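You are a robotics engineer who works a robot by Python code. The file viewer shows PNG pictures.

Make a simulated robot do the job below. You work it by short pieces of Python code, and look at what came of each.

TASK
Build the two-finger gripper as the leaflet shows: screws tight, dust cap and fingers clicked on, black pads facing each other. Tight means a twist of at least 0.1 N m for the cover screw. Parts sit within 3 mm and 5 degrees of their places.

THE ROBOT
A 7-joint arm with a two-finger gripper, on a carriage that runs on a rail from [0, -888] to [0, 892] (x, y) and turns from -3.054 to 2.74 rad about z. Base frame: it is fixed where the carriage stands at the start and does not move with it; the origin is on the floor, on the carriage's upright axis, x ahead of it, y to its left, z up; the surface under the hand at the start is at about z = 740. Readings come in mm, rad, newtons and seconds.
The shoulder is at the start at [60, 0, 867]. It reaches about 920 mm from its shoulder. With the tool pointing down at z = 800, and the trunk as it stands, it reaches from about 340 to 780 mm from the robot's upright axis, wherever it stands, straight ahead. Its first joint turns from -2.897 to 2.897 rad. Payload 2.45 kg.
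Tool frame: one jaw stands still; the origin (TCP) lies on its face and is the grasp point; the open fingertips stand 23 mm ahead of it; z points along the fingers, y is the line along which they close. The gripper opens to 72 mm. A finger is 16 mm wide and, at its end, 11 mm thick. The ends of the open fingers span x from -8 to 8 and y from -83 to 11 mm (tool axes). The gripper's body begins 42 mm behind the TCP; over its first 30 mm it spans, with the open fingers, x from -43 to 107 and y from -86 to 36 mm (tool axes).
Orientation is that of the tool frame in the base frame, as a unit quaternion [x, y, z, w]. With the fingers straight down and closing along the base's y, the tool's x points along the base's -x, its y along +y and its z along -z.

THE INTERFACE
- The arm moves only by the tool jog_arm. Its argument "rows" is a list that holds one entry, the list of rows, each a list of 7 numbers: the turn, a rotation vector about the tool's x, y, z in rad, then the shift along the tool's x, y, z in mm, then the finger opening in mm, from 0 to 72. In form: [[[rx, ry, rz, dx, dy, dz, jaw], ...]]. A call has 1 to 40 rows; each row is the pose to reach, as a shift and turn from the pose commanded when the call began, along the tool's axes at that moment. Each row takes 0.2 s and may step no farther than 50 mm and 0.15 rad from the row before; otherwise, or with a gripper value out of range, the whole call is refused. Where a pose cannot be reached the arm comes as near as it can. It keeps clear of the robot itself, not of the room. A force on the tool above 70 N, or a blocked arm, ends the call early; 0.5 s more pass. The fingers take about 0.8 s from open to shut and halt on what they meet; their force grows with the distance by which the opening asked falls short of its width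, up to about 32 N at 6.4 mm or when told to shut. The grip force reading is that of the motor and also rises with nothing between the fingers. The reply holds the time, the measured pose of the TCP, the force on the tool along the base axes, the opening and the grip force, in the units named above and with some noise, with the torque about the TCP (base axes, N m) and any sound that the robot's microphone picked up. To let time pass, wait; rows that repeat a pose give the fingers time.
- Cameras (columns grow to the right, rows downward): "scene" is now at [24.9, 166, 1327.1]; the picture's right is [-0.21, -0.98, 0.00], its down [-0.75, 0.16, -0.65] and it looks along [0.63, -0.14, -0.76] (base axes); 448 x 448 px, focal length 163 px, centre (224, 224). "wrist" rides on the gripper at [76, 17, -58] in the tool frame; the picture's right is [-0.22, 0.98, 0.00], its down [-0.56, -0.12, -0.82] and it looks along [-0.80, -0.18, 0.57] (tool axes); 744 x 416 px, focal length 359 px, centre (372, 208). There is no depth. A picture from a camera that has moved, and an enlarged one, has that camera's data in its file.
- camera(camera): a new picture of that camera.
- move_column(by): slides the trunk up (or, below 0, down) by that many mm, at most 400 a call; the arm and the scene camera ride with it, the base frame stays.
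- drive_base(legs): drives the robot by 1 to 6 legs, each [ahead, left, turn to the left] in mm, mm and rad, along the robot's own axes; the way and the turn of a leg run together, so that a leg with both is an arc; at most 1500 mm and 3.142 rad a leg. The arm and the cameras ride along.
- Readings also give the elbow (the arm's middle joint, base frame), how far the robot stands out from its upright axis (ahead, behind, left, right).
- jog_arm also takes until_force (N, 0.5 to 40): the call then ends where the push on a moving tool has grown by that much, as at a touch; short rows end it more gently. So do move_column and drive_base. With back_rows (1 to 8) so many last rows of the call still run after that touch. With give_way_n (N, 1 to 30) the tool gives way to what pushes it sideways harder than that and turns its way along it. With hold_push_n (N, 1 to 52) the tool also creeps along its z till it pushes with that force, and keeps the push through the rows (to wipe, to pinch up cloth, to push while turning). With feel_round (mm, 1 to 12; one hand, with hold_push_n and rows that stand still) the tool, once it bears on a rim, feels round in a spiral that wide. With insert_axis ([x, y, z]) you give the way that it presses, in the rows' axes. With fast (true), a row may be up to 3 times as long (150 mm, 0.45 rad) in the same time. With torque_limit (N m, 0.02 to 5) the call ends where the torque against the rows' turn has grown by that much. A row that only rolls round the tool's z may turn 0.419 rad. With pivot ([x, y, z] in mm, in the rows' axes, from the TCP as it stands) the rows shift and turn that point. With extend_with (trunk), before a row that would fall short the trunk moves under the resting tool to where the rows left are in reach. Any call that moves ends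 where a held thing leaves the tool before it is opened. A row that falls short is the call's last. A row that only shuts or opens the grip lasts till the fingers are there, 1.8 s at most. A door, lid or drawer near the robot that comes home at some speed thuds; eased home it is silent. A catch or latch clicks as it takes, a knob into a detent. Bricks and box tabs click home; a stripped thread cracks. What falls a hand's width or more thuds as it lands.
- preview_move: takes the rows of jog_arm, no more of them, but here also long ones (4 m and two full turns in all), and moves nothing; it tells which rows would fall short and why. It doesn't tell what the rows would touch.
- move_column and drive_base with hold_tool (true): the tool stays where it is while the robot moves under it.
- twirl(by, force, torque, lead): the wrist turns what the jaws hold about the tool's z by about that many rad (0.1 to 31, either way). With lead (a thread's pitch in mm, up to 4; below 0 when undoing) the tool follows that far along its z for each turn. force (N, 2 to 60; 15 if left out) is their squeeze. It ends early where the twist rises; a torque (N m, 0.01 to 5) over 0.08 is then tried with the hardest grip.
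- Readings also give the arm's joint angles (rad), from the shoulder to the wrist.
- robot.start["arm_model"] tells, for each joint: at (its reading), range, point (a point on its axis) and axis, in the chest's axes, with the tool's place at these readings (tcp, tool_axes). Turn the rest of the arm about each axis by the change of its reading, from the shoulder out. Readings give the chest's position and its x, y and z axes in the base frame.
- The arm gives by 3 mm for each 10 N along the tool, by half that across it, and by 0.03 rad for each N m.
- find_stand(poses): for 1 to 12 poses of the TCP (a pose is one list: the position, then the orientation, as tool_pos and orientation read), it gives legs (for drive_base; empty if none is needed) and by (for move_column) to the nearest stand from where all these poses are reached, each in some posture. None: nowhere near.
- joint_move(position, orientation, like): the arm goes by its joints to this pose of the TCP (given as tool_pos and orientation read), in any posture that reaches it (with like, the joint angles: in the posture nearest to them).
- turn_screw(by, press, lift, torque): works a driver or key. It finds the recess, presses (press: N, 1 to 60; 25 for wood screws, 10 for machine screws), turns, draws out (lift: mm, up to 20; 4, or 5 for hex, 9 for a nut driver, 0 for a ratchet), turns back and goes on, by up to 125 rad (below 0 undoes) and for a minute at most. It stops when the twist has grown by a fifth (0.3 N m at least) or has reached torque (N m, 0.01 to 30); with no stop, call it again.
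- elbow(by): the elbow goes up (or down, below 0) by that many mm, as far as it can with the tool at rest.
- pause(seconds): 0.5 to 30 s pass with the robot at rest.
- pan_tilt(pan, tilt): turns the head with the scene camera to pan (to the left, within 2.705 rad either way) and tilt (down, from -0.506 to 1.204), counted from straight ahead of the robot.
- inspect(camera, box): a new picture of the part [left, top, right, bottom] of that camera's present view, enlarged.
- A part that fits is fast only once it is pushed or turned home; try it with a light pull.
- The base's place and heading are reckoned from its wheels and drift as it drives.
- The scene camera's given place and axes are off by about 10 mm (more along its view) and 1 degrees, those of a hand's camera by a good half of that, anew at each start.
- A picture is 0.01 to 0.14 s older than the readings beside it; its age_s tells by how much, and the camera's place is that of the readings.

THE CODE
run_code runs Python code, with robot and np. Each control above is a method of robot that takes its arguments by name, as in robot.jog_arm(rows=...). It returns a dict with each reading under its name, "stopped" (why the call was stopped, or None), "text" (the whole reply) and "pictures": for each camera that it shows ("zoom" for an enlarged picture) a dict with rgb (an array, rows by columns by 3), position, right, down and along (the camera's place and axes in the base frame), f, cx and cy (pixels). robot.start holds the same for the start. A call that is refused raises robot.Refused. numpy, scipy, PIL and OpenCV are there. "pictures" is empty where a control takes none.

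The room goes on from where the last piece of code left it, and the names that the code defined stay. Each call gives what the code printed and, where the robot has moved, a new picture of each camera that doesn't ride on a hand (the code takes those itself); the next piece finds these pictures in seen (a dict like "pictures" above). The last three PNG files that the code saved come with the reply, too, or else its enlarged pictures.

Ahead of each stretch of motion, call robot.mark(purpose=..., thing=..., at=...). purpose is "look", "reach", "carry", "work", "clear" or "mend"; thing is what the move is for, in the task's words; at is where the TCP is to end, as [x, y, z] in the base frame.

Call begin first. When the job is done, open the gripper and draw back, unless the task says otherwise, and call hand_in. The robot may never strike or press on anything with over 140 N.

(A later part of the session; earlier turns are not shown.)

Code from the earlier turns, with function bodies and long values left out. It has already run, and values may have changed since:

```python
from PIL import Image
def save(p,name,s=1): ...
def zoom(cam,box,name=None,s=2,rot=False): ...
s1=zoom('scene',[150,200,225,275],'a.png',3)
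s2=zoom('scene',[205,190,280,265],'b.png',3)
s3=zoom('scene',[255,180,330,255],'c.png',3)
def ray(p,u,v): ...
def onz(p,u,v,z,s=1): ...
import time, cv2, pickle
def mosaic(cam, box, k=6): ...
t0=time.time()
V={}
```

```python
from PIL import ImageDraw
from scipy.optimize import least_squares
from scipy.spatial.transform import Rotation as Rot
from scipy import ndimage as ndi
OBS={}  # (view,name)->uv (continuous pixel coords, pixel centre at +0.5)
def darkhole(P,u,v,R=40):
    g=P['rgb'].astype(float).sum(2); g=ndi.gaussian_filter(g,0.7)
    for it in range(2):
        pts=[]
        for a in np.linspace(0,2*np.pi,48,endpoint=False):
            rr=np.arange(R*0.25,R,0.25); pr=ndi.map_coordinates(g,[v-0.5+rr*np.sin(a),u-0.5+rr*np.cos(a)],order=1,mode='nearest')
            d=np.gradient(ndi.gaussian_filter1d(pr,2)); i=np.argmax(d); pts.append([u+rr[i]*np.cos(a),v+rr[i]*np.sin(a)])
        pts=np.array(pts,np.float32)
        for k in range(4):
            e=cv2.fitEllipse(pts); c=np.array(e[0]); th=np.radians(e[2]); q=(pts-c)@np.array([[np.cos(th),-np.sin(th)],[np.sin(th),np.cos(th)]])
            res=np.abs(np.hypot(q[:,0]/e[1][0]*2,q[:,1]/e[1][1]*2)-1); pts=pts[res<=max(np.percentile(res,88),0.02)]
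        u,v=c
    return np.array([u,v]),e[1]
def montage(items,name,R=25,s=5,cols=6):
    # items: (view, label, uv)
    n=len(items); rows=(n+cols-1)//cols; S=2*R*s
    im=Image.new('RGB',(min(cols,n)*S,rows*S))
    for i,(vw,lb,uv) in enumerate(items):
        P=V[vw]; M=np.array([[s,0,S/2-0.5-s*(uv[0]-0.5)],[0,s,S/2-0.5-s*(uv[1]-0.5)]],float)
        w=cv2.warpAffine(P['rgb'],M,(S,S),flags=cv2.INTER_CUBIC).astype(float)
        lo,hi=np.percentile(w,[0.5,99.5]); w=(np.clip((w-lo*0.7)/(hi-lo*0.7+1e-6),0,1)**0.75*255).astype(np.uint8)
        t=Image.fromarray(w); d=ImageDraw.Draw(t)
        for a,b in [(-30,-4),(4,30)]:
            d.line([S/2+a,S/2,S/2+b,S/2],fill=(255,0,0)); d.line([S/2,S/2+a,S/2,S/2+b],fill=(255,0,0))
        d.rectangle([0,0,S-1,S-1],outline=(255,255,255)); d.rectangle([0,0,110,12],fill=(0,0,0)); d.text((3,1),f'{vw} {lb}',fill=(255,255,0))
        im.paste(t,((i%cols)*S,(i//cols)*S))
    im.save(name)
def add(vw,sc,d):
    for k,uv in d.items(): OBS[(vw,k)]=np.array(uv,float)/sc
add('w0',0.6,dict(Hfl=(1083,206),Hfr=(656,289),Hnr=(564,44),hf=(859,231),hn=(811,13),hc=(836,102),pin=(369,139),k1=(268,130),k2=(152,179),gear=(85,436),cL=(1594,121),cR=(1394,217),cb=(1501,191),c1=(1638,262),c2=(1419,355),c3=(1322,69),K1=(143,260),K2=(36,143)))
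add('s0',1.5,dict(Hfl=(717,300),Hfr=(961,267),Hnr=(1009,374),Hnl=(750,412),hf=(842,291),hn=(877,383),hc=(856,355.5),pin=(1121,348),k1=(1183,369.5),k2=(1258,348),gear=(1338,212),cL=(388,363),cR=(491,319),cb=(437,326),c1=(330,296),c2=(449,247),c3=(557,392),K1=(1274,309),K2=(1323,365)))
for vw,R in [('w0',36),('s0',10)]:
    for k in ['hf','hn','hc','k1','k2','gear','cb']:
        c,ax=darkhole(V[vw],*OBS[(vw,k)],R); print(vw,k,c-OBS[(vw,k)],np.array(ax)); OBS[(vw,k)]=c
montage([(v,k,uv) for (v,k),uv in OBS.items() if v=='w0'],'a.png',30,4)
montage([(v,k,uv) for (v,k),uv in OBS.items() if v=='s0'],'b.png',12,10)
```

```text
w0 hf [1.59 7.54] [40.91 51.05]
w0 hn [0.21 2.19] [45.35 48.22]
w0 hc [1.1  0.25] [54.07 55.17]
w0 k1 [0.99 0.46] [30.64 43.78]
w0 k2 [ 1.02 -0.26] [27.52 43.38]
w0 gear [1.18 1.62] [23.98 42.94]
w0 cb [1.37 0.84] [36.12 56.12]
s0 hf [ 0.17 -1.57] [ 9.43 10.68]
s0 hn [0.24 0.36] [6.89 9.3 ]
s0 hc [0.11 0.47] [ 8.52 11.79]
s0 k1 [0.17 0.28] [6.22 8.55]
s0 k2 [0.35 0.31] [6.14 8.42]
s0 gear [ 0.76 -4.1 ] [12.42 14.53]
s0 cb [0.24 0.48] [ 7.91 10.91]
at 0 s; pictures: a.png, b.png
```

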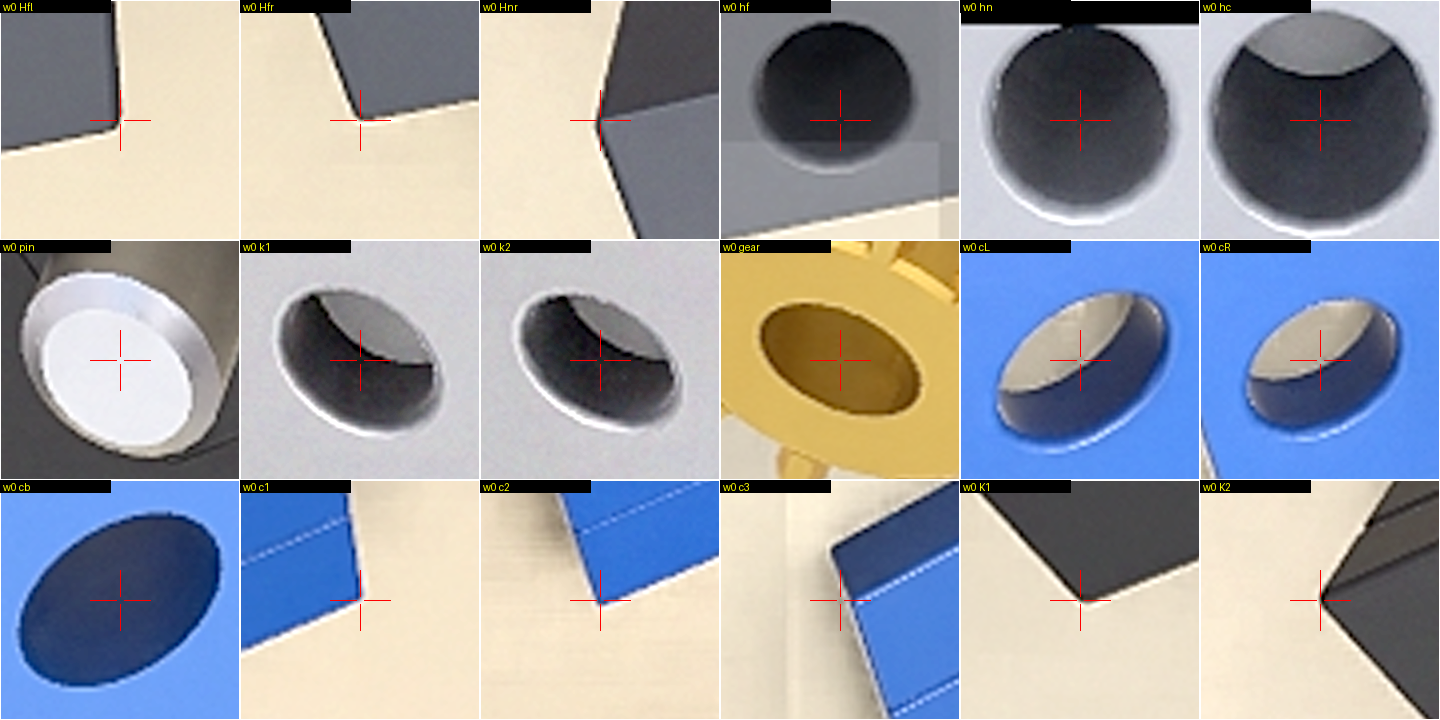

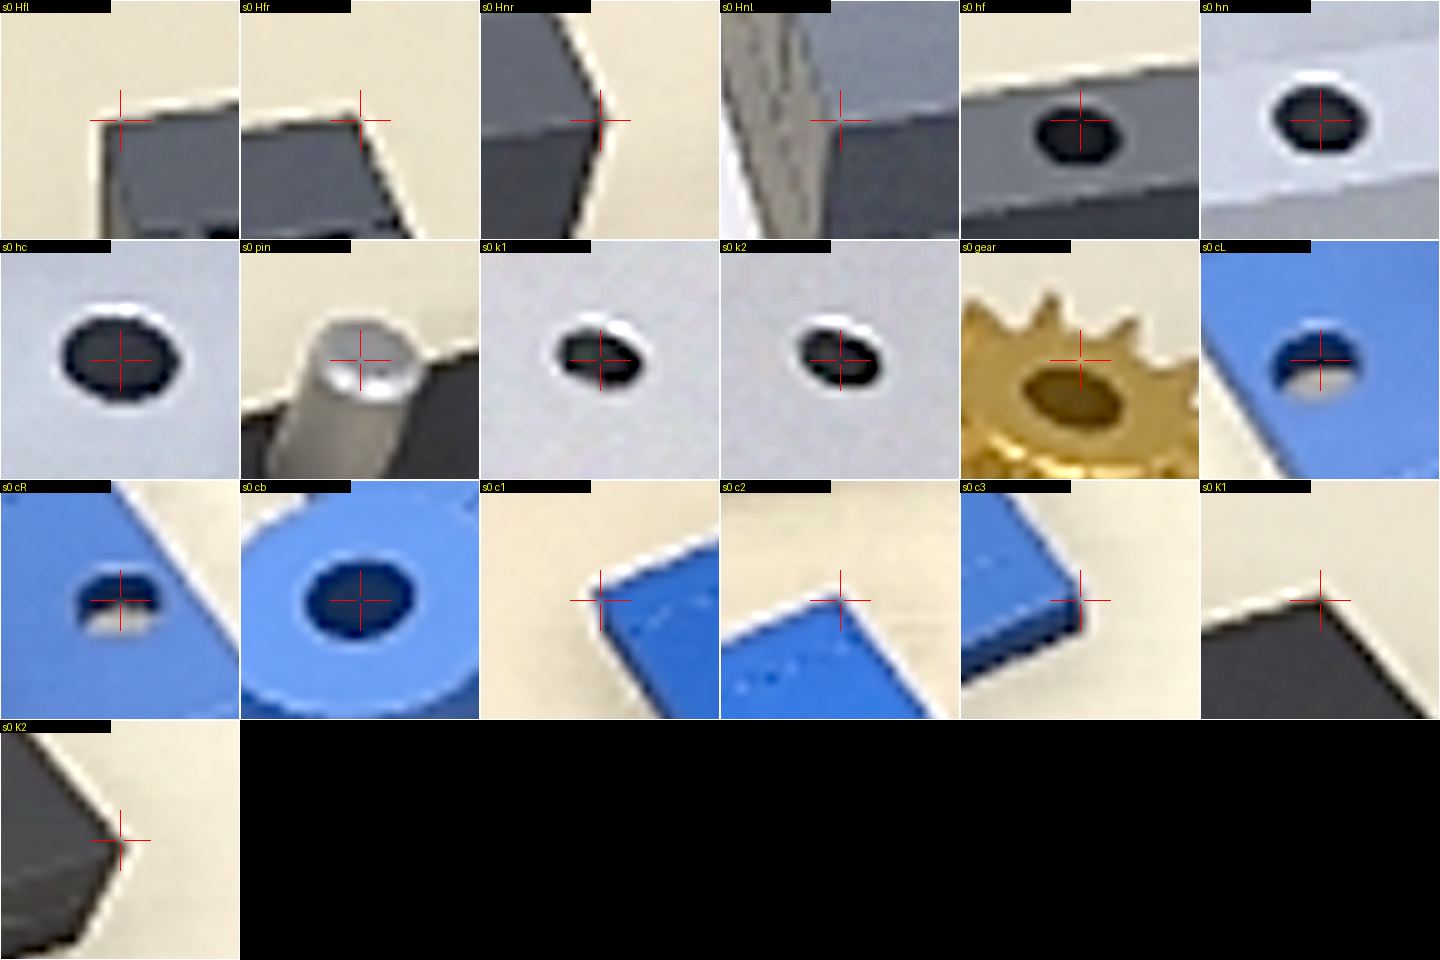

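```python
def nudge(vw,s,d):
    for k,uv in d.items(): OBS[(vw,k)]=OBS[(vw,k)]+np.array(uv,float)/s
nudge('w0',4,dict(Hfl=(0,9),Hfr=(0,2),Hnr=(-3,2),hf=(-5,-23),hn=(2,1),hc=(1,0),pin=(-2,17),cL=(2,8),cR=(2,5),c1=(0,1),c2=(0,6),c3=(11,2),K1=(3,4),K2=(0,-2)))
nudge('s0',10,dict(Hfl=(-17,3),Hfr=(-4,-5),Hnr=(6,-3),Hnl=(-5,3),hf=(-2,16),pin=(3,-5),gear=(-6,38),cL=(-4,6),cR=(0,6),c1=(-9,-4),c2=(0,-7),c3=(1,-4),K1=(-2,-3),K2=(7,4)))
az=np.arctan2(0.2179,0.9759); el=np.radians(35)
Rc=np.array([[-np.sin(az),np.cos(az),0],[-np.sin(el)*np.cos(az),-np.sin(el)*np.sin(az),-np.cos(el)],[-np.cos(el)*np.cos(az),-np.cos(el)*np.sin(az),np.sin(el)]]).T
tc=np.array([76,17,-58.])
CAL={'wrist':np.zeros(6),'scene':np.zeros(6)}
def axes(P):
    A=np.array([P['right'],P['down'],P['along']]).T; U,_,Wt=np.linalg.svd(A); return U@Wt
def campose(P,c=None):
    c=CAL[P['cam']] if c is None else c
    if '_A' not in P: P['_A']=axes(P)
    A=P['_A']; return np.array(P['position'])+A@c[:3], A@Rot.from_rotvec(c[3:6]).as_matrix()
def toolpose(P):
    R=axes(P)@Rc.T; return np.array(P['position'])-R@tc,R
def proj(P,X,c=None):
    o,A=campose(P,c); q=(np.asarray(X,float)-o)@A; return np.stack([P['cx']+P['f']*q[...,0]/q[...,2],P['cy']+P['f']*q[...,1]/q[...,2]],-1)
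def ray(P,u,v):
    o,A=campose(P); d=A@np.array([(u-P['cx'])/P['f'],(v-P['cy'])/P['f'],1]); return o,d/np.linalg.norm(d)
def tri(obs):
    M=np.zeros((3,3));b=np.zeros(3)
    for vw,uv in obs:
        o,d=ray(V[vw],*uv); Q=np.eye(3)-np.outer(d,d); M+=Q; b+=Q@o
    return np.linalg.solve(M,b)
LEVEL=[['Hfl','Hfr','Hnr','Hnl','hf','hn'],['cL','cR','c1','c2','c3'],['k1','k2','K1','K2']]
PT={}
def ba(verbose=True):
    names=sorted({k for (_,k) in OBS if sum(1 for (_,k2) in OBS if k2==k)>1})
    X0=np.array([tri([(v,uv) for (v,k2),uv in OBS.items() if k2==k]) for k in names])
    ob=[(v,k,uv) for (v,k),uv in OBS.items() if k in names]
    def f(x):
        c={'wrist':x[:6],'scene':x[6:12]}; X=dict(zip(names,x[12:].reshape(-1,3))); r=[]
        for v,k,uv in ob: r+=list((proj(V[v],X[k],c[V[v]['cam']])-uv)/(0.8 if V[v]['cam']=='wrist' else 0.3))
        r+=list(x[:3]/3.5)+list(x[3:6]/0.007)+list(x[6:9]/8)+list(x[9:12]/0.013)
        for L in LEVEL:
            z=np.array([X[k][2] for k in L if k in X]); r+=list((z-z.mean())/0.05)
        return np.array(r)
    s=least_squares(f,np.r_[CAL['wrist'],CAL['scene'],X0.ravel()],x_scale='jac')
    CAL['wrist']=s.x[:6];CAL['scene']=s.x[6:12]; PT.update(zip(names,s.x[12:].reshape(-1,3)))
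    sd=np.sqrt(np.diag(np.linalg.inv(s.jac.T@s.jac)))
    if verbose:
        print('cost',s.cost,len(s.fun)-len(s.x)); print(s.x[:12]*np.tile([1,1,1,1e3,1e3,1e3],2),'\n',sd[:12]*np.tile([1,1,1,1e3,1e3,1e3],2))
        for i,k in enumerate(names): print(k,PT[k],sd[12+3*i:15+3*i])
ba()
print(toolpose(V['w0']))
D=lambda a,b: np.linalg.norm(PT[a]-PT[b])
print(D('Hfl','Hfr'),D('Hfr','Hnr'),D('hf','hn'),D('c1','c2'),D('c2','c3'),D('cL','cR'))
V['w0f']=mosaic('wrist',[20,100,440,360],4); save(V['w0f'],'a.png',1)
```

```text
cost 7.735561953396751 32
[-0.74  0.69 -0.22  0.73  1.19  5.87 -3.87  3.2   2.06  1.49 -5.45 -9.83] 
 [3.25 3.23 3.48 4.94 5.41 5.17 4.24 4.24 7.52 4.8  5.63 5.31]
Hfl [523.28  40.14 790.64] [7.48 3.96 9.62]
Hfr [521.66 -89.57 790.64] [7.49 5.1  9.62]
Hnr [446.41 -88.64 790.64] [5.94 4.96 9.62]
K1 [ 508.33 -277.98  733.13] [ 7.52  8.88 11.07]
K2 [ 462.97 -284.15  733.13] [ 6.62  8.98 11.07]
c1 [632.85 238.   725.17] [10.11  6.53 11.11]
c2 [658.69 166.79 725.17] [10.66  5.42 11.11]
c3 [535.61 122.01 725.17] [ 7.85  4.56 11.11]
cL [573.38 209.74 725.17] [ 8.74  5.9  11.11]
cR [594.87 150.19 725.17] [ 9.18  5.03 11.11]
cb [583.82 179.86 737.48] [ 8.94  5.41 10.84]
gear [ 572.53 -351.02  734.39] [ 9.14 10.94 11.48]
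hc [485.   -24.37 775.72] [6.71 4.21 9.97]
hf [516.59 -24.77 790.64] [7.35 4.26 9.62]
hn [453.45 -24.02 790.64] [6.04 4.12 9.62]
k1 [ 475.85 -208.7   733.13] [ 6.75  7.32 11.07]
k2 [ 482.18 -255.48  733.13] [ 6.95  8.35 11.07]
pin [ 469.74 -162.14  768.25] [ 6.52  6.33 10.22]
(array([ 371.65,   -0.13, 1075.64]), array([[-1.,  0., -0.],
       [ 0.,  1., -0.],
       [ 0., -0., -1.]]))
129.72049859399496 75.25970441273336 63.13889397710811 75.76150838429307 130.97332308680697 63.30693126299888
at 0 s; pictures: a.png
```

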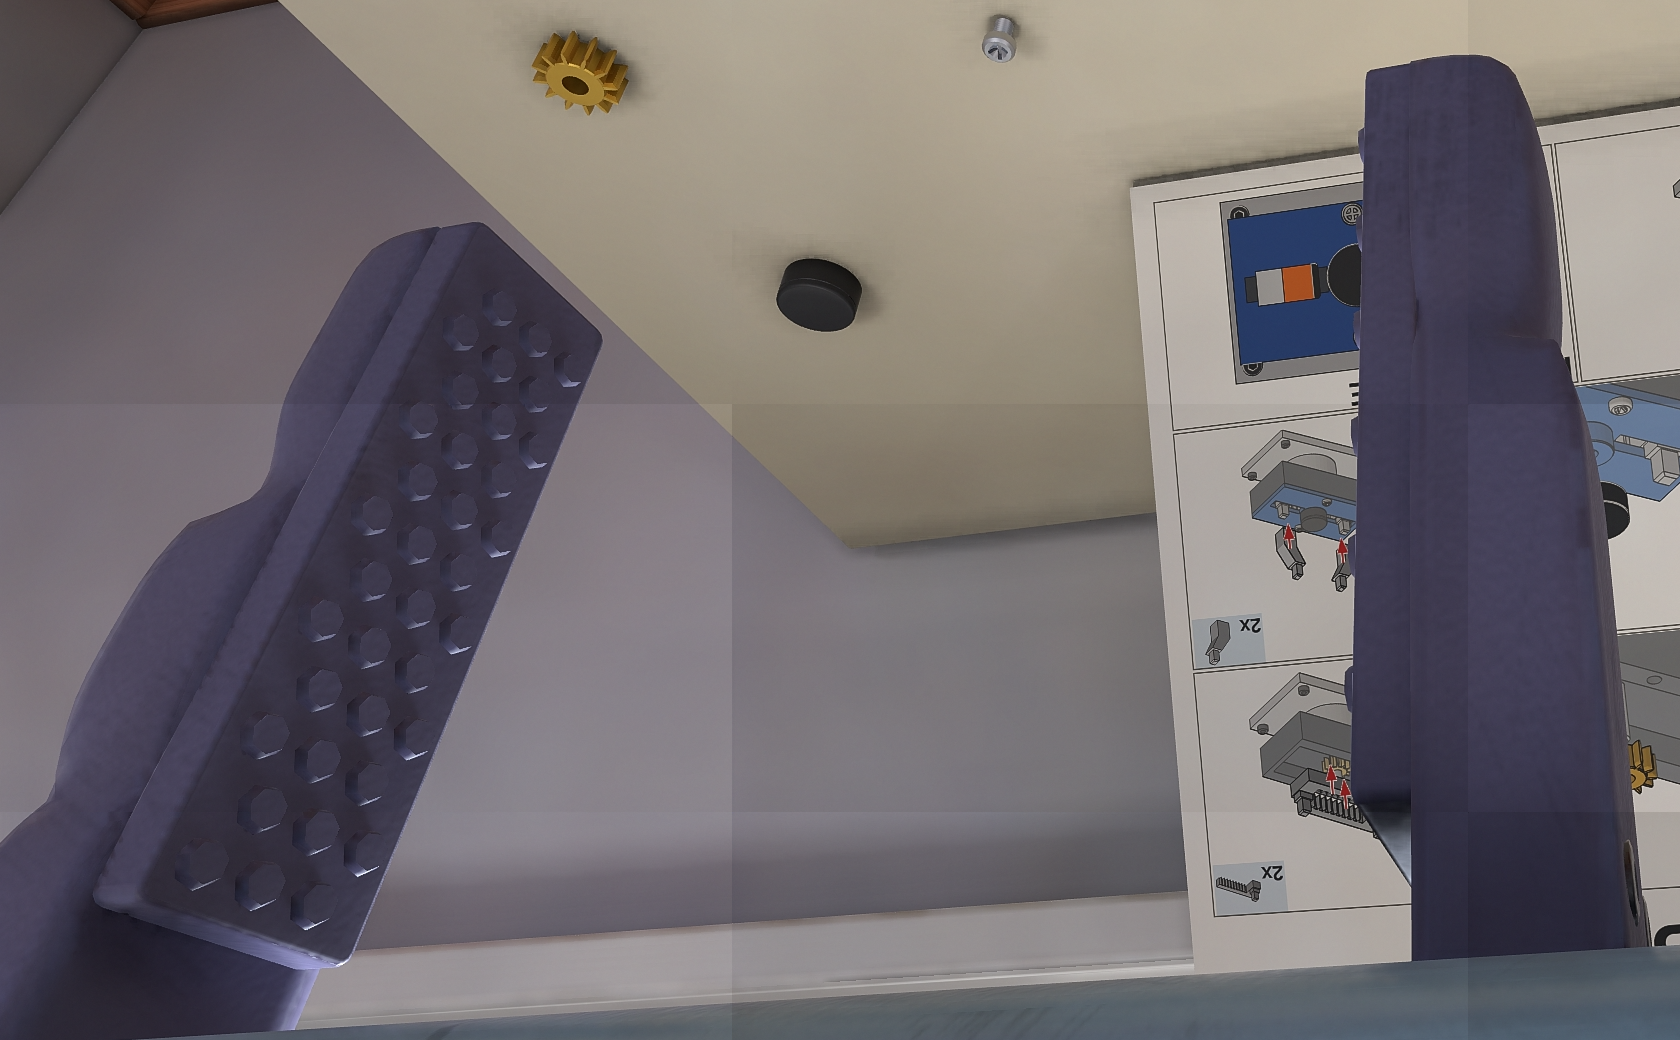

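```python
T0,R0=toolpose(V['w0'])
for q in [(8,0,23),(-8,0,23),(8,11,23),(8,-72,23),(-8,-72,23),(8,0,0),(8,0,-23),(8,-72,-23),(-8,-72,-23)]:
    print(q,proj(V['w0f'],T0+R0@np.array(q),np.zeros(6)))
def Rdown(yaw):  # yaw in degrees about base z; 0 = tool y along +y
    return Rot.from_euler('z',yaw,degrees=True).as_matrix()@np.diag([-1.,1,-1])
CMD={'p':T0.copy(),'R':R0.copy(),'g':72.}
def torow(p,R,g):
    return [float(x) for x in np.r_[Rot.from_matrix(CMD['R'].T@R).as_rotvec(),CMD['R'].T@(np.asarray(p)-CMD['p']),g]]
for yaw in [-180+1,-135,-90,-45,0,45,90,135,179]:
    r=robot.preview_move(rows=[[torow([480,-24,850],Rdown(yaw),30)]]); print(yaw,r['text'][:300])
```

```text
(8, 0, 23) [1383.46   69.99]
(-8, 0, 23) [1429.11  220.04]
(8, 11, 23) [1534.41   43.62]
(8, -72, 23) [520.85 220.67]
(-8, -72, 23) [647.17 340.95]
(8, 0, 0) [1379.89  315.96]
(8, 0, -23) [1375.11  645.71]
(8, -72, -23) [261.71 758.5 ]
(-8, -72, -23) [452.5  842.83]
-179 every row is in reach
-135 every row is in reach
-90 every row is in reach
-45 every row is in reach
0 every row is in reach
45 every row is in reach
90 every row is in reach
135 every row is in reach
179 every row is in reach
at 0 s; pictures: scene
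```

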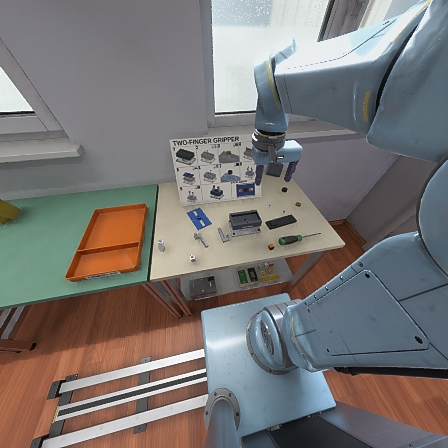

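```python
from scipy.spatial.transform import Slerp
LOG=[]
def meas():
    P=robot.camera(camera='wrist')['pictures']['wrist']; return toolpose(P)
def yawof(R): return np.degrees(np.arctan2(-R[0,1],R[1,1]))
def path(wps,v=36,w=0.125,blend=0.0,ease=True):
    # wps: list of (p,R,g); returns dense list of poses, eased at both ends, corners rounded
    P=[CMD['p']]+[np.array(a[0],float) for a in wps]; Rs=[CMD['R']]; G=[CMD['g']]
    for a in wps: Rs.append(Rs[-1] if a[1] is None else (Rdown(a[1]) if np.isscalar(a[1]) else a[1])); G.append(G[-1] if a[2] is None else a[2])
    vs=[(a[3] if len(a)>3 else v) for a in wps]
    L=[max(np.linalg.norm(P[i+1]-P[i])/vs[i],Rot.from_matrix(Rs[i].T@Rs[i+1]).magnitude()/w,1e-3) for i in range(len(wps))]
    S=np.r_[0,np.cumsum(L)]
    n=int(np.ceil(S[-1]+(1.6 if ease else 0))); sp=np.ones(n)
    if ease:
        for i,f_ in enumerate([0.45,0.8]):
            if i<n: sp[i]=min(sp[i],f_); sp[-1-i]=min(sp[-1-i],f_)
    s=np.minimum(np.cumsum(sp)/sp.sum()*S[-1],S[-1])
    sl=Slerp(S,Rot.from_matrix(np.array(Rs))); P=np.array(P); out=[]
    pos=lambda x: np.array([np.interp(x,S,P[:,j]) for j in range(3)])
    for x in s:
        b=min(blend,x,S[-1]-x)
        out.append((np.mean([pos(x+e) for e in np.linspace(-b,b,9)],0),sl(x).as_matrix(),float(np.interp(x,S,G))))
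    return out
def show(r):
    p,R=meas(); LOG.append((r,p,R))
    print(f"t={r['t']} stop={r['stopped']} meas={p} yaw={yawof(R):.2f} tilt={R[:2,2]*1e3} cmd={CMD['p']} rd={r['tool_pos']} F={r['force']} M={r['moment']} gap={r['finger_gap']} gf={r['grasp_force']}")
    ex=[l for l in r['text'].split('\n') if l.split(':')[0] not in ('t','tool_pos','orientation','force','moment','finger_gap','grasp_force','joint angles','elbow','trunk travel left (down, up)','robot x, y, heading','stands out','chest position','chest axes','head pan, tilt')]
    if ex: print('   ',ex)
    return p,R
def run(poses,**kw):
    assert len(poses)<=40,len(poses)
    r=robot.jog_arm(rows=[[torow(*q) for q in poses]],**kw)
    CMD.update(p=np.array(poses[-1][0],float),R=poses[-1][1],g=poses[-1][2])
    p,R=show(r)
    if r['stopped'] or 'hold_push_n' in kw or 'give_way_n' in kw: CMD.update(p=p,R=R)
    return r
def go(wps,v=36,w=0.125,blend=0.0,ease=True,**kw): return run(path(wps,v,w,blend,ease),**kw)
def mark(p,t,at): robot.mark(purpose=p,thing=t,at=[float(round(x,1)) for x in at])
mark('reach','shaft',[468,-160,780])
r=go([([400,-115,920],15,40)])
V['w1']=mosaic('wrist',[0,0,744,270],6); save(V['w1'],'a.png',0.4)
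V['s1']=mosaic('scene',[165,130,310,215],6); save(V['s1'],'b.png',2)
```

```text
t=2.2 stop=None meas=[ 400.07 -113.31  921.76] yaw=15.16 tilt=[-0.54  0.49] cmd=[ 400. -115.  920.] rd=[398.0, -111.9, 919.8] F=[0.4, -1.0, -0.1] M=[0.03, -0.02, 0.0] gap=39.3 gf=0.0
    ["joints allow a turn about the tool's z of: [4.014, -2.094]"]
at 2 s; pictures: scene, a.png, b.png
```

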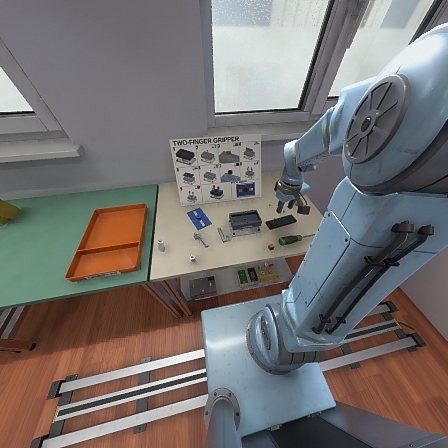

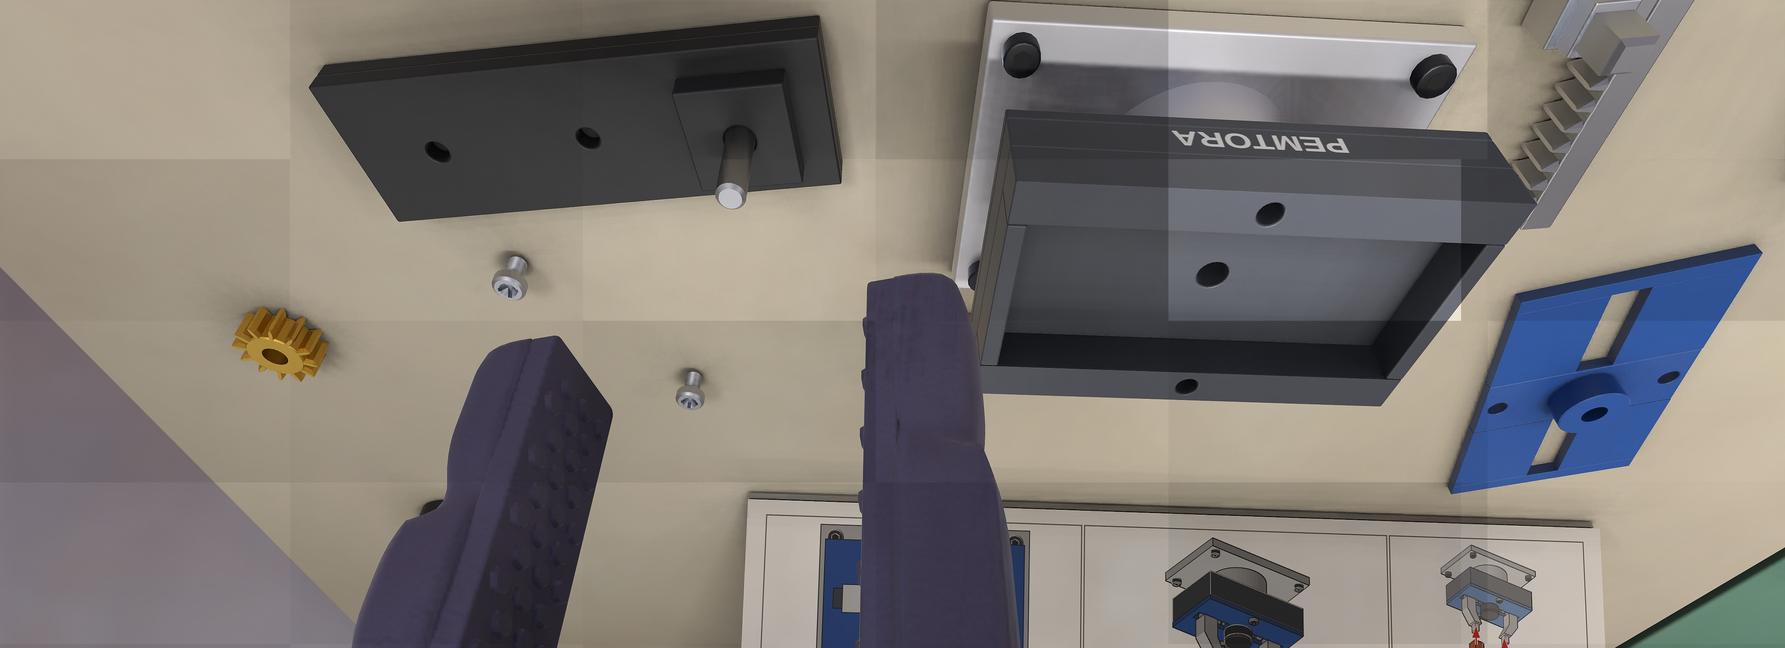

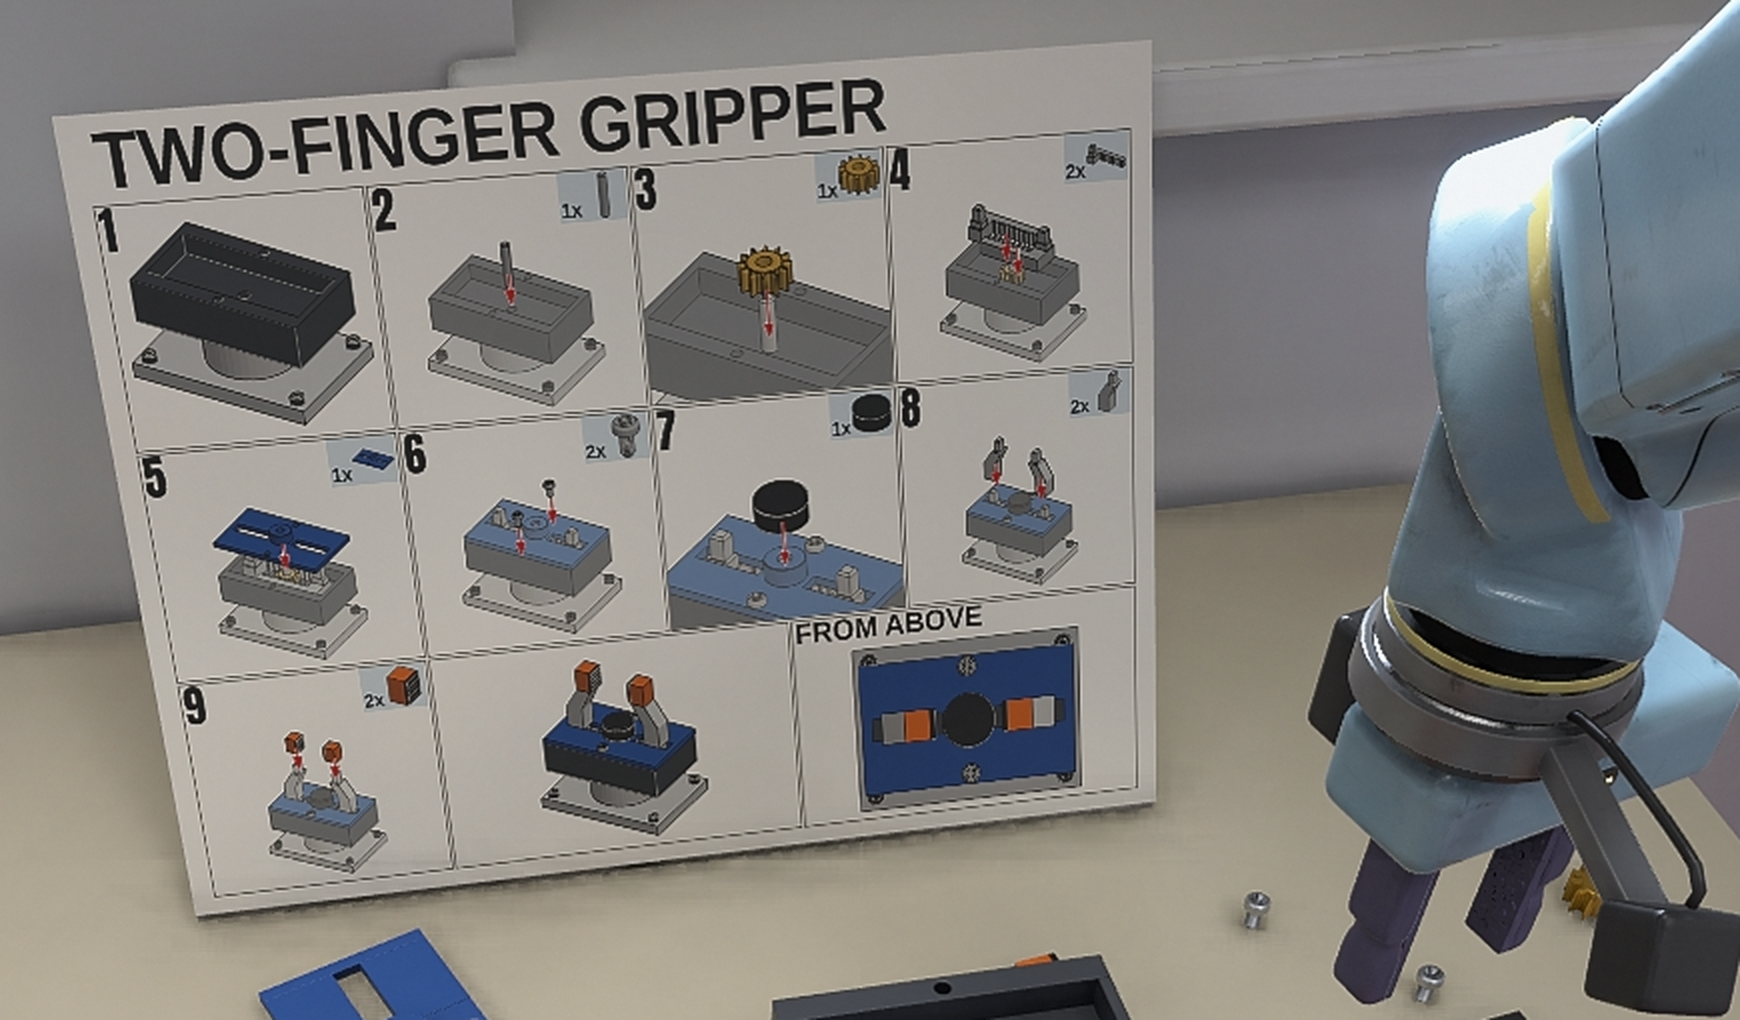

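```python
add('w1',0.4,dict(Hfl=(1381,405.5),Hnr=(1016,180),Hnl=(1536,203),hf=(1186.5,386),hn=(1270,214),hc=(1212.5,274),pin=(729.5,197.5),k1=(588,138),k2=(438,152),gear=(274.5,356),cL=(1668.5,377),cR=(1497.5,408.5),cb=(1594.5,414),c1=(1629,465.5),c2=(1451.5,493.5),c3=(1520,303),c4=(1762,252),K1=(399,221.5),K2=(309,87),K3=(842,183)))
add('s0',1.5,dict(c4=(431,449),K3=(1041,374)))
LEVEL[1].append('c4'); LEVEL[2].append('K3')
for k,R in dict(hf=36,hn=50,hc=55,k1=45,k2=45,gear=42,cb=45).items():
    c,ax=darkhole(V['w1'],*OBS[('w1',k)],R); print(k,c-OBS[('w1',k)],np.array(ax)); OBS[('w1',k)]=c
montage([(v,k,uv) for (v,k),uv in OBS.items() if v=='w1'],'a.png',40,3)
montage([(v,k,uv) for (v,k),uv in OBS.items() if v=='s0' and k in('c4','K3')],'b.png',12,10)
```

```text
hf [0.09 8.66] [47.89 64.02]
hn [2.49 1.34] [53.1 78. ]
hc [1.53 1.59] [58.27 86.16]
k1 [0.75 0.34] [49.78 68.34]
k2 [-0.24 -0.04] [44.55 72.49]
gear [1.61 1.68] [32.89 70.05]
cb [1.37 1.07] [28.64 70.85]
at 2 s; pictures: a.png, b.png
```

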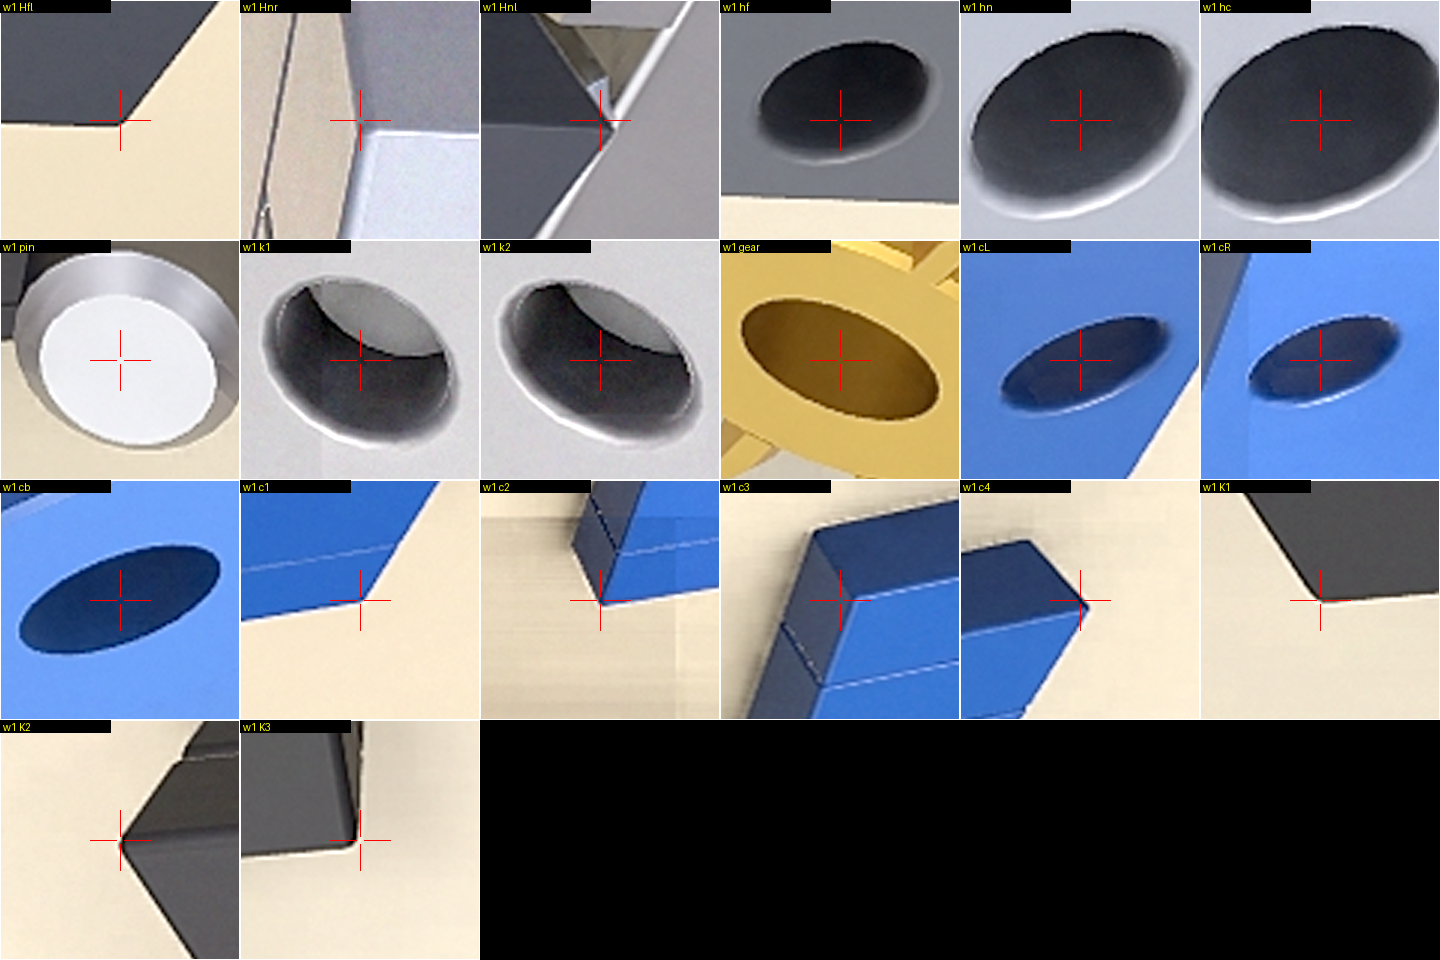

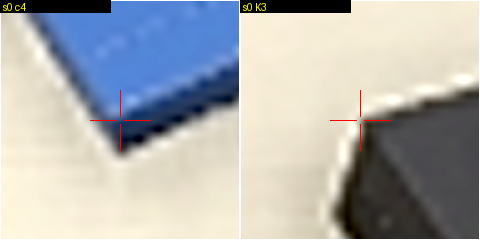

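```python
nudge('w1',3,dict(Hfl=(1,7),Hnr=(4,8),Hnl=(16,9),hf=(4,-20),pin=(8,10),cL=(6,4),cR=(5,0),c1=(2,1),c2=(2,6),c3=(11,-2),c4=(10,7),K1=(-2,2),K2=(0,4),K3=(-3,8)))
nudge('s0',10,dict(c4=(-2,4),K3=(3,-4)))
def campose(P,c=None,e=None):
    c=CAL[P['cam']] if c is None else c
    e=P.get('e',np.zeros(6)) if e is None else e
    if '_A' not in P: P['_A']=axes(P)
    A=Rot.from_rotvec(e[3:]).as_matrix()@P['_A']; return np.array(P['position'])+e[:3]+A@c[:3], A@Rot.from_rotvec(c[3:6]).as_matrix()
def proj(P,X,c=None,e=None):
    o,A=campose(P,c,e); q=(np.asarray(X,float)-o)@A; return np.stack([P['cx']+P['f']*q[...,0]/q[...,2],P['cy']+P['f']*q[...,1]/q[...,2]],-1)
def ba(verbose=True,sp=1.0,sr=0.001):
    names=sorted({k for (_,k) in OBS if sum(1 for (_,k2) in OBS if k2==k)>1})
    X0=np.array([tri([(v,uv) for (v,k2),uv in OBS.items() if k2==k]) for k in names])
    views=sorted({v for (v,k) in OBS if k in names}); wv=[v for v in views if V[v]['cam']=='wrist']
    ob={v:([names.index(k) for (v2,k) in OBS if v2==v and k in names],np.array([uv for (v2,k),uv in OBS.items() if v2==v and k in names])) for v in views}
    n0=12+6*len(wv)
    def f(x):
        c={'wrist':x[:6],'scene':x[6:12]}; E=x[12:n0].reshape(-1,6); X=x[n0:].reshape(-1,3); r=[]
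        for v in views:
            e=E[wv.index(v)] if v in wv else np.zeros(6)
            r+=list(((proj(V[v],X[ob[v][0]],c[V[v]['cam']],e)-ob[v][1])/(1.0 if v in wv else 0.3)).ravel())
        r+=list(x[:3]/3.5)+list(x[3:6]/0.007)+list(x[6:9]/8)+list(x[9:12]/0.013)+list((E/np.array([sp]*3+[sr]*3)).ravel())
        for L in LEVEL:
            z=np.array([X[names.index(k)][2] for k in L if k in names])
            if len(z)>1: r+=list((z-z.mean())/0.05)
        return np.array(r)
    s=least_squares(f,np.r_[CAL['wrist'],CAL['scene'],np.zeros(6*len(wv)),X0.ravel()],x_scale='jac')
    CAL['wrist']=s.x[:6];CAL['scene']=s.x[6:12]; PT.update(zip(names,s.x[n0:].reshape(-1,3)))
    for i,v in enumerate(wv): V[v]['e']=s.x[12+6*i:18+6*i]
    sd=np.sqrt(np.diag(np.linalg.inv(s.jac.T@s.jac))); m=np.array([1,1,1,1e3,1e3,1e3])
    if verbose:
        print('cost',s.cost,len(s.fun)-len(s.x)); print(s.x[:12]*np.tile(m,2),'\n',sd[:12]*np.tile(m,2))
        for v in views:
            res=proj(V[v],s.x[n0:].reshape(-1,3)[ob[v][0]])-ob[v][1]; nr=np.linalg.norm(res,axis=1)
            print(v,V[v].get('e',0)*m,'rms',round(float(np.sqrt((res**2).mean())),2),'worst',names[ob[v][0][nr.argmax()]],round(nr.max(),1))
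        if verbose>1:
            for i,k in enumerate(names): print(k,PT[k],sd[n0+3*i:n0+3+3*i])
ba(1,0.05,0.0001); ba(2)
print(D('Hfl','Hfr'),D('Hfr','Hnr'),D('hf','hn'),D('c1','c2'),D('c2','c3'),D('cL','cR'))
```

```text
cost 20.51596231370171 72
[  2.79   1.5   -2.77   0.31   3.09  -0.39  -2.22   0.32  19.     5.25  -4.63 -16.08] 
 [2.13 2.81 2.34 1.28 3.49 2.93 3.32 2.89 2.8  1.75 2.94 3.55]
s0 [0. 0. 0. 0. 0. 0.] rms 0.2 worst pin 0.5
w0 [ 0.   -0.    0.   -0.01 -0.    0.05] rms 0.39 worst pin 1.1
w1 [-0.    0.   -0.    0.01  0.01 -0.04] rms 0.39 worst c2 1.0
cost 17.54026017876184 72
[  0.73   0.6   -3.32   0.69   1.18   1.99  -1.69   0.64  15.86   4.27  -3.65 -13.29] 
 [2.86 3.14 2.99 1.88 4.45 3.66 3.65 3.42 4.19 2.01 3.88 4.37]
s0 [0. 0. 0. 0. 0. 0.] rms 0.2 worst pin 0.5
w0 [ 0.19  0.14  0.63  0.13 -0.35  0.47] rms 0.32 worst pin 1.1
w1 [-0.34 -0.13 -0.43 -0.17  0.32 -0.48] rms 0.34 worst c4 1.0
Hfl [510.31  40.64 809.13] [3.04 2.94 3.82]
Hfr [509.35 -82.97 809.14] [3.02 3.01 3.82]
Hnl [438.58  41.07 809.14] [2.95 2.9  3.82]
Hnr [437.61 -82.29 809.13] [2.92 2.94 3.82]
K1 [ 496.67 -262.25  755.67] [3.27 3.52 4.07]
K2 [ 453.52 -268.19  755.68] [3.23 3.52 4.07]
K3 [ 477.37 -124.13  755.68] [3.04 3.06 4.07]
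c1 [612.92 228.51 747.68] [3.67 3.46 4.08]
c2 [637.79 161.14 747.69] [3.61 3.32 4.08]
c3 [521.22 118.27 747.67] [3.17 3.06 4.08]
c4 [496.21 185.49 747.69] [3.25 3.2  4.08]
cL [556.64 201.6  747.68] [3.42 3.3  4.08]
cR [577.32 145.22 747.69] [3.37 3.18 4.08]
cb [567.02 173.48 758.88] [3.39 3.23 4.04]
gear [ 558.68 -332.48  756.07] [3.65 3.96 4.2 ]
hc [473.96 -20.84 795.22] [2.96 2.91 3.88]
hf [504.13 -21.07 809.14] [2.99 2.93 3.82]
hn [444.03 -20.54 809.14] [2.92 2.89 3.82]
k1 [ 465.43 -196.25  755.67] [3.11 3.24 4.07]
k2 [ 471.67 -240.79  755.67] [3.19 3.41 4.07]
pin [ 459.55 -151.74  789.12] [3.02 3.1  3.93]
123.6140421298249 71.7456854849905 60.10397494359132 71.8156185086165 124.20368632767806 60.05331441991146
at 2 s; pictures: none, as the robot has not moved
```

```python
Y=Rdown(80)[:,1]
r=go([(np.array([459.5,-151.7,845])+8*Y,80,22)])
V['w2']=mosaic('wrist',[100,0,744,270],6); save(V['w2'],'a.png',0.45)
```

```text
t=4.9 stop=None meas=[ 451.01 -149.52  847.69] yaw=80.13 tilt=[2.28 0.24] cmd=[ 451.62 -150.31  845.  ] rd=[449.7, -148.4, 843.7] F=[0.3, -0.3, 0.7] M=[0.0, -0.01, 0.02] gap=23.1 gf=0.1
    ["joints allow a turn about the tool's z of: [6.283, -1.745]"]
at 5 s; pictures: scene, a.png
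```

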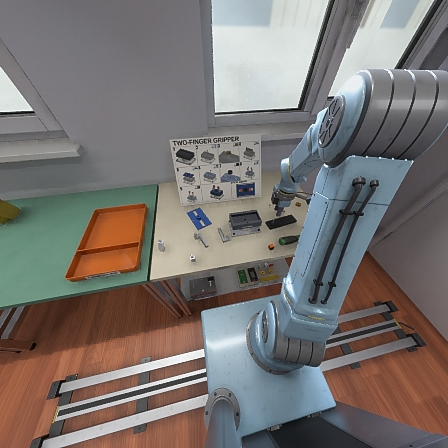

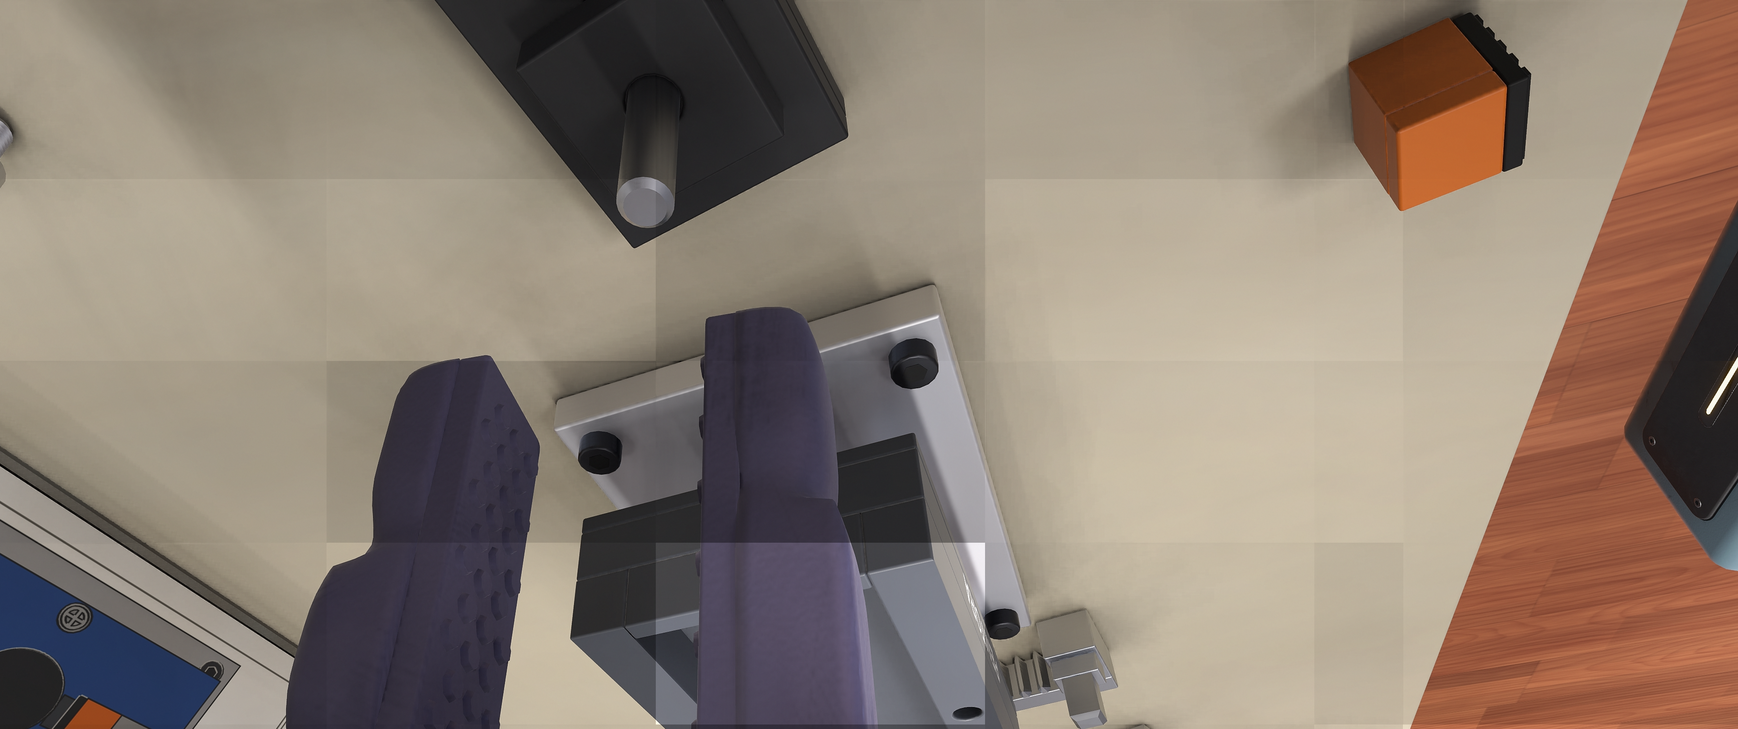

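```python
add('w2',0.45,dict(pin=(644.5,208),K3=(634,248),K4=(848,136),Hfr=(570,638),Hnr=(934,560),hn=(967,713),Bnr=(941,317),K5=(517,68),p1a=(1397,129),p1b=(1401,211)))
add('w1',0.4,dict(K4=(819,38),Bnr=(992,19),K5=(783,85),Bnl=(1476,44)))
add('s0',1.5,dict(K4=(1085,434),Bnr=(1000,461),Bnl=(741,501),p1a=(1104,572),p1b=(1071,580)))
add('w0',0.6,dict(K3=(505,116),K5=(401,25)))
LEVEL[2].append('K4'); LEVEL+= [['Bnr','Bnl'],['p1a','p1b']]
montage([(v,k,uv) for (v,k),uv in OBS.items() if v=='w2' or (v=='w1' and k in('K4','Bnr','K5','Bnl')) or (v=='w0' and k in ('K3','K5'))],'a.png',60,2)
montage([(v,k,uv) for (v,k),uv in OBS.items() if v=='s0' and k in('K4','Bnr','Bnl','p1a','p1b')],'b.png',12,10)
```

```text
at 5 s; pictures: a.png, b.png
```

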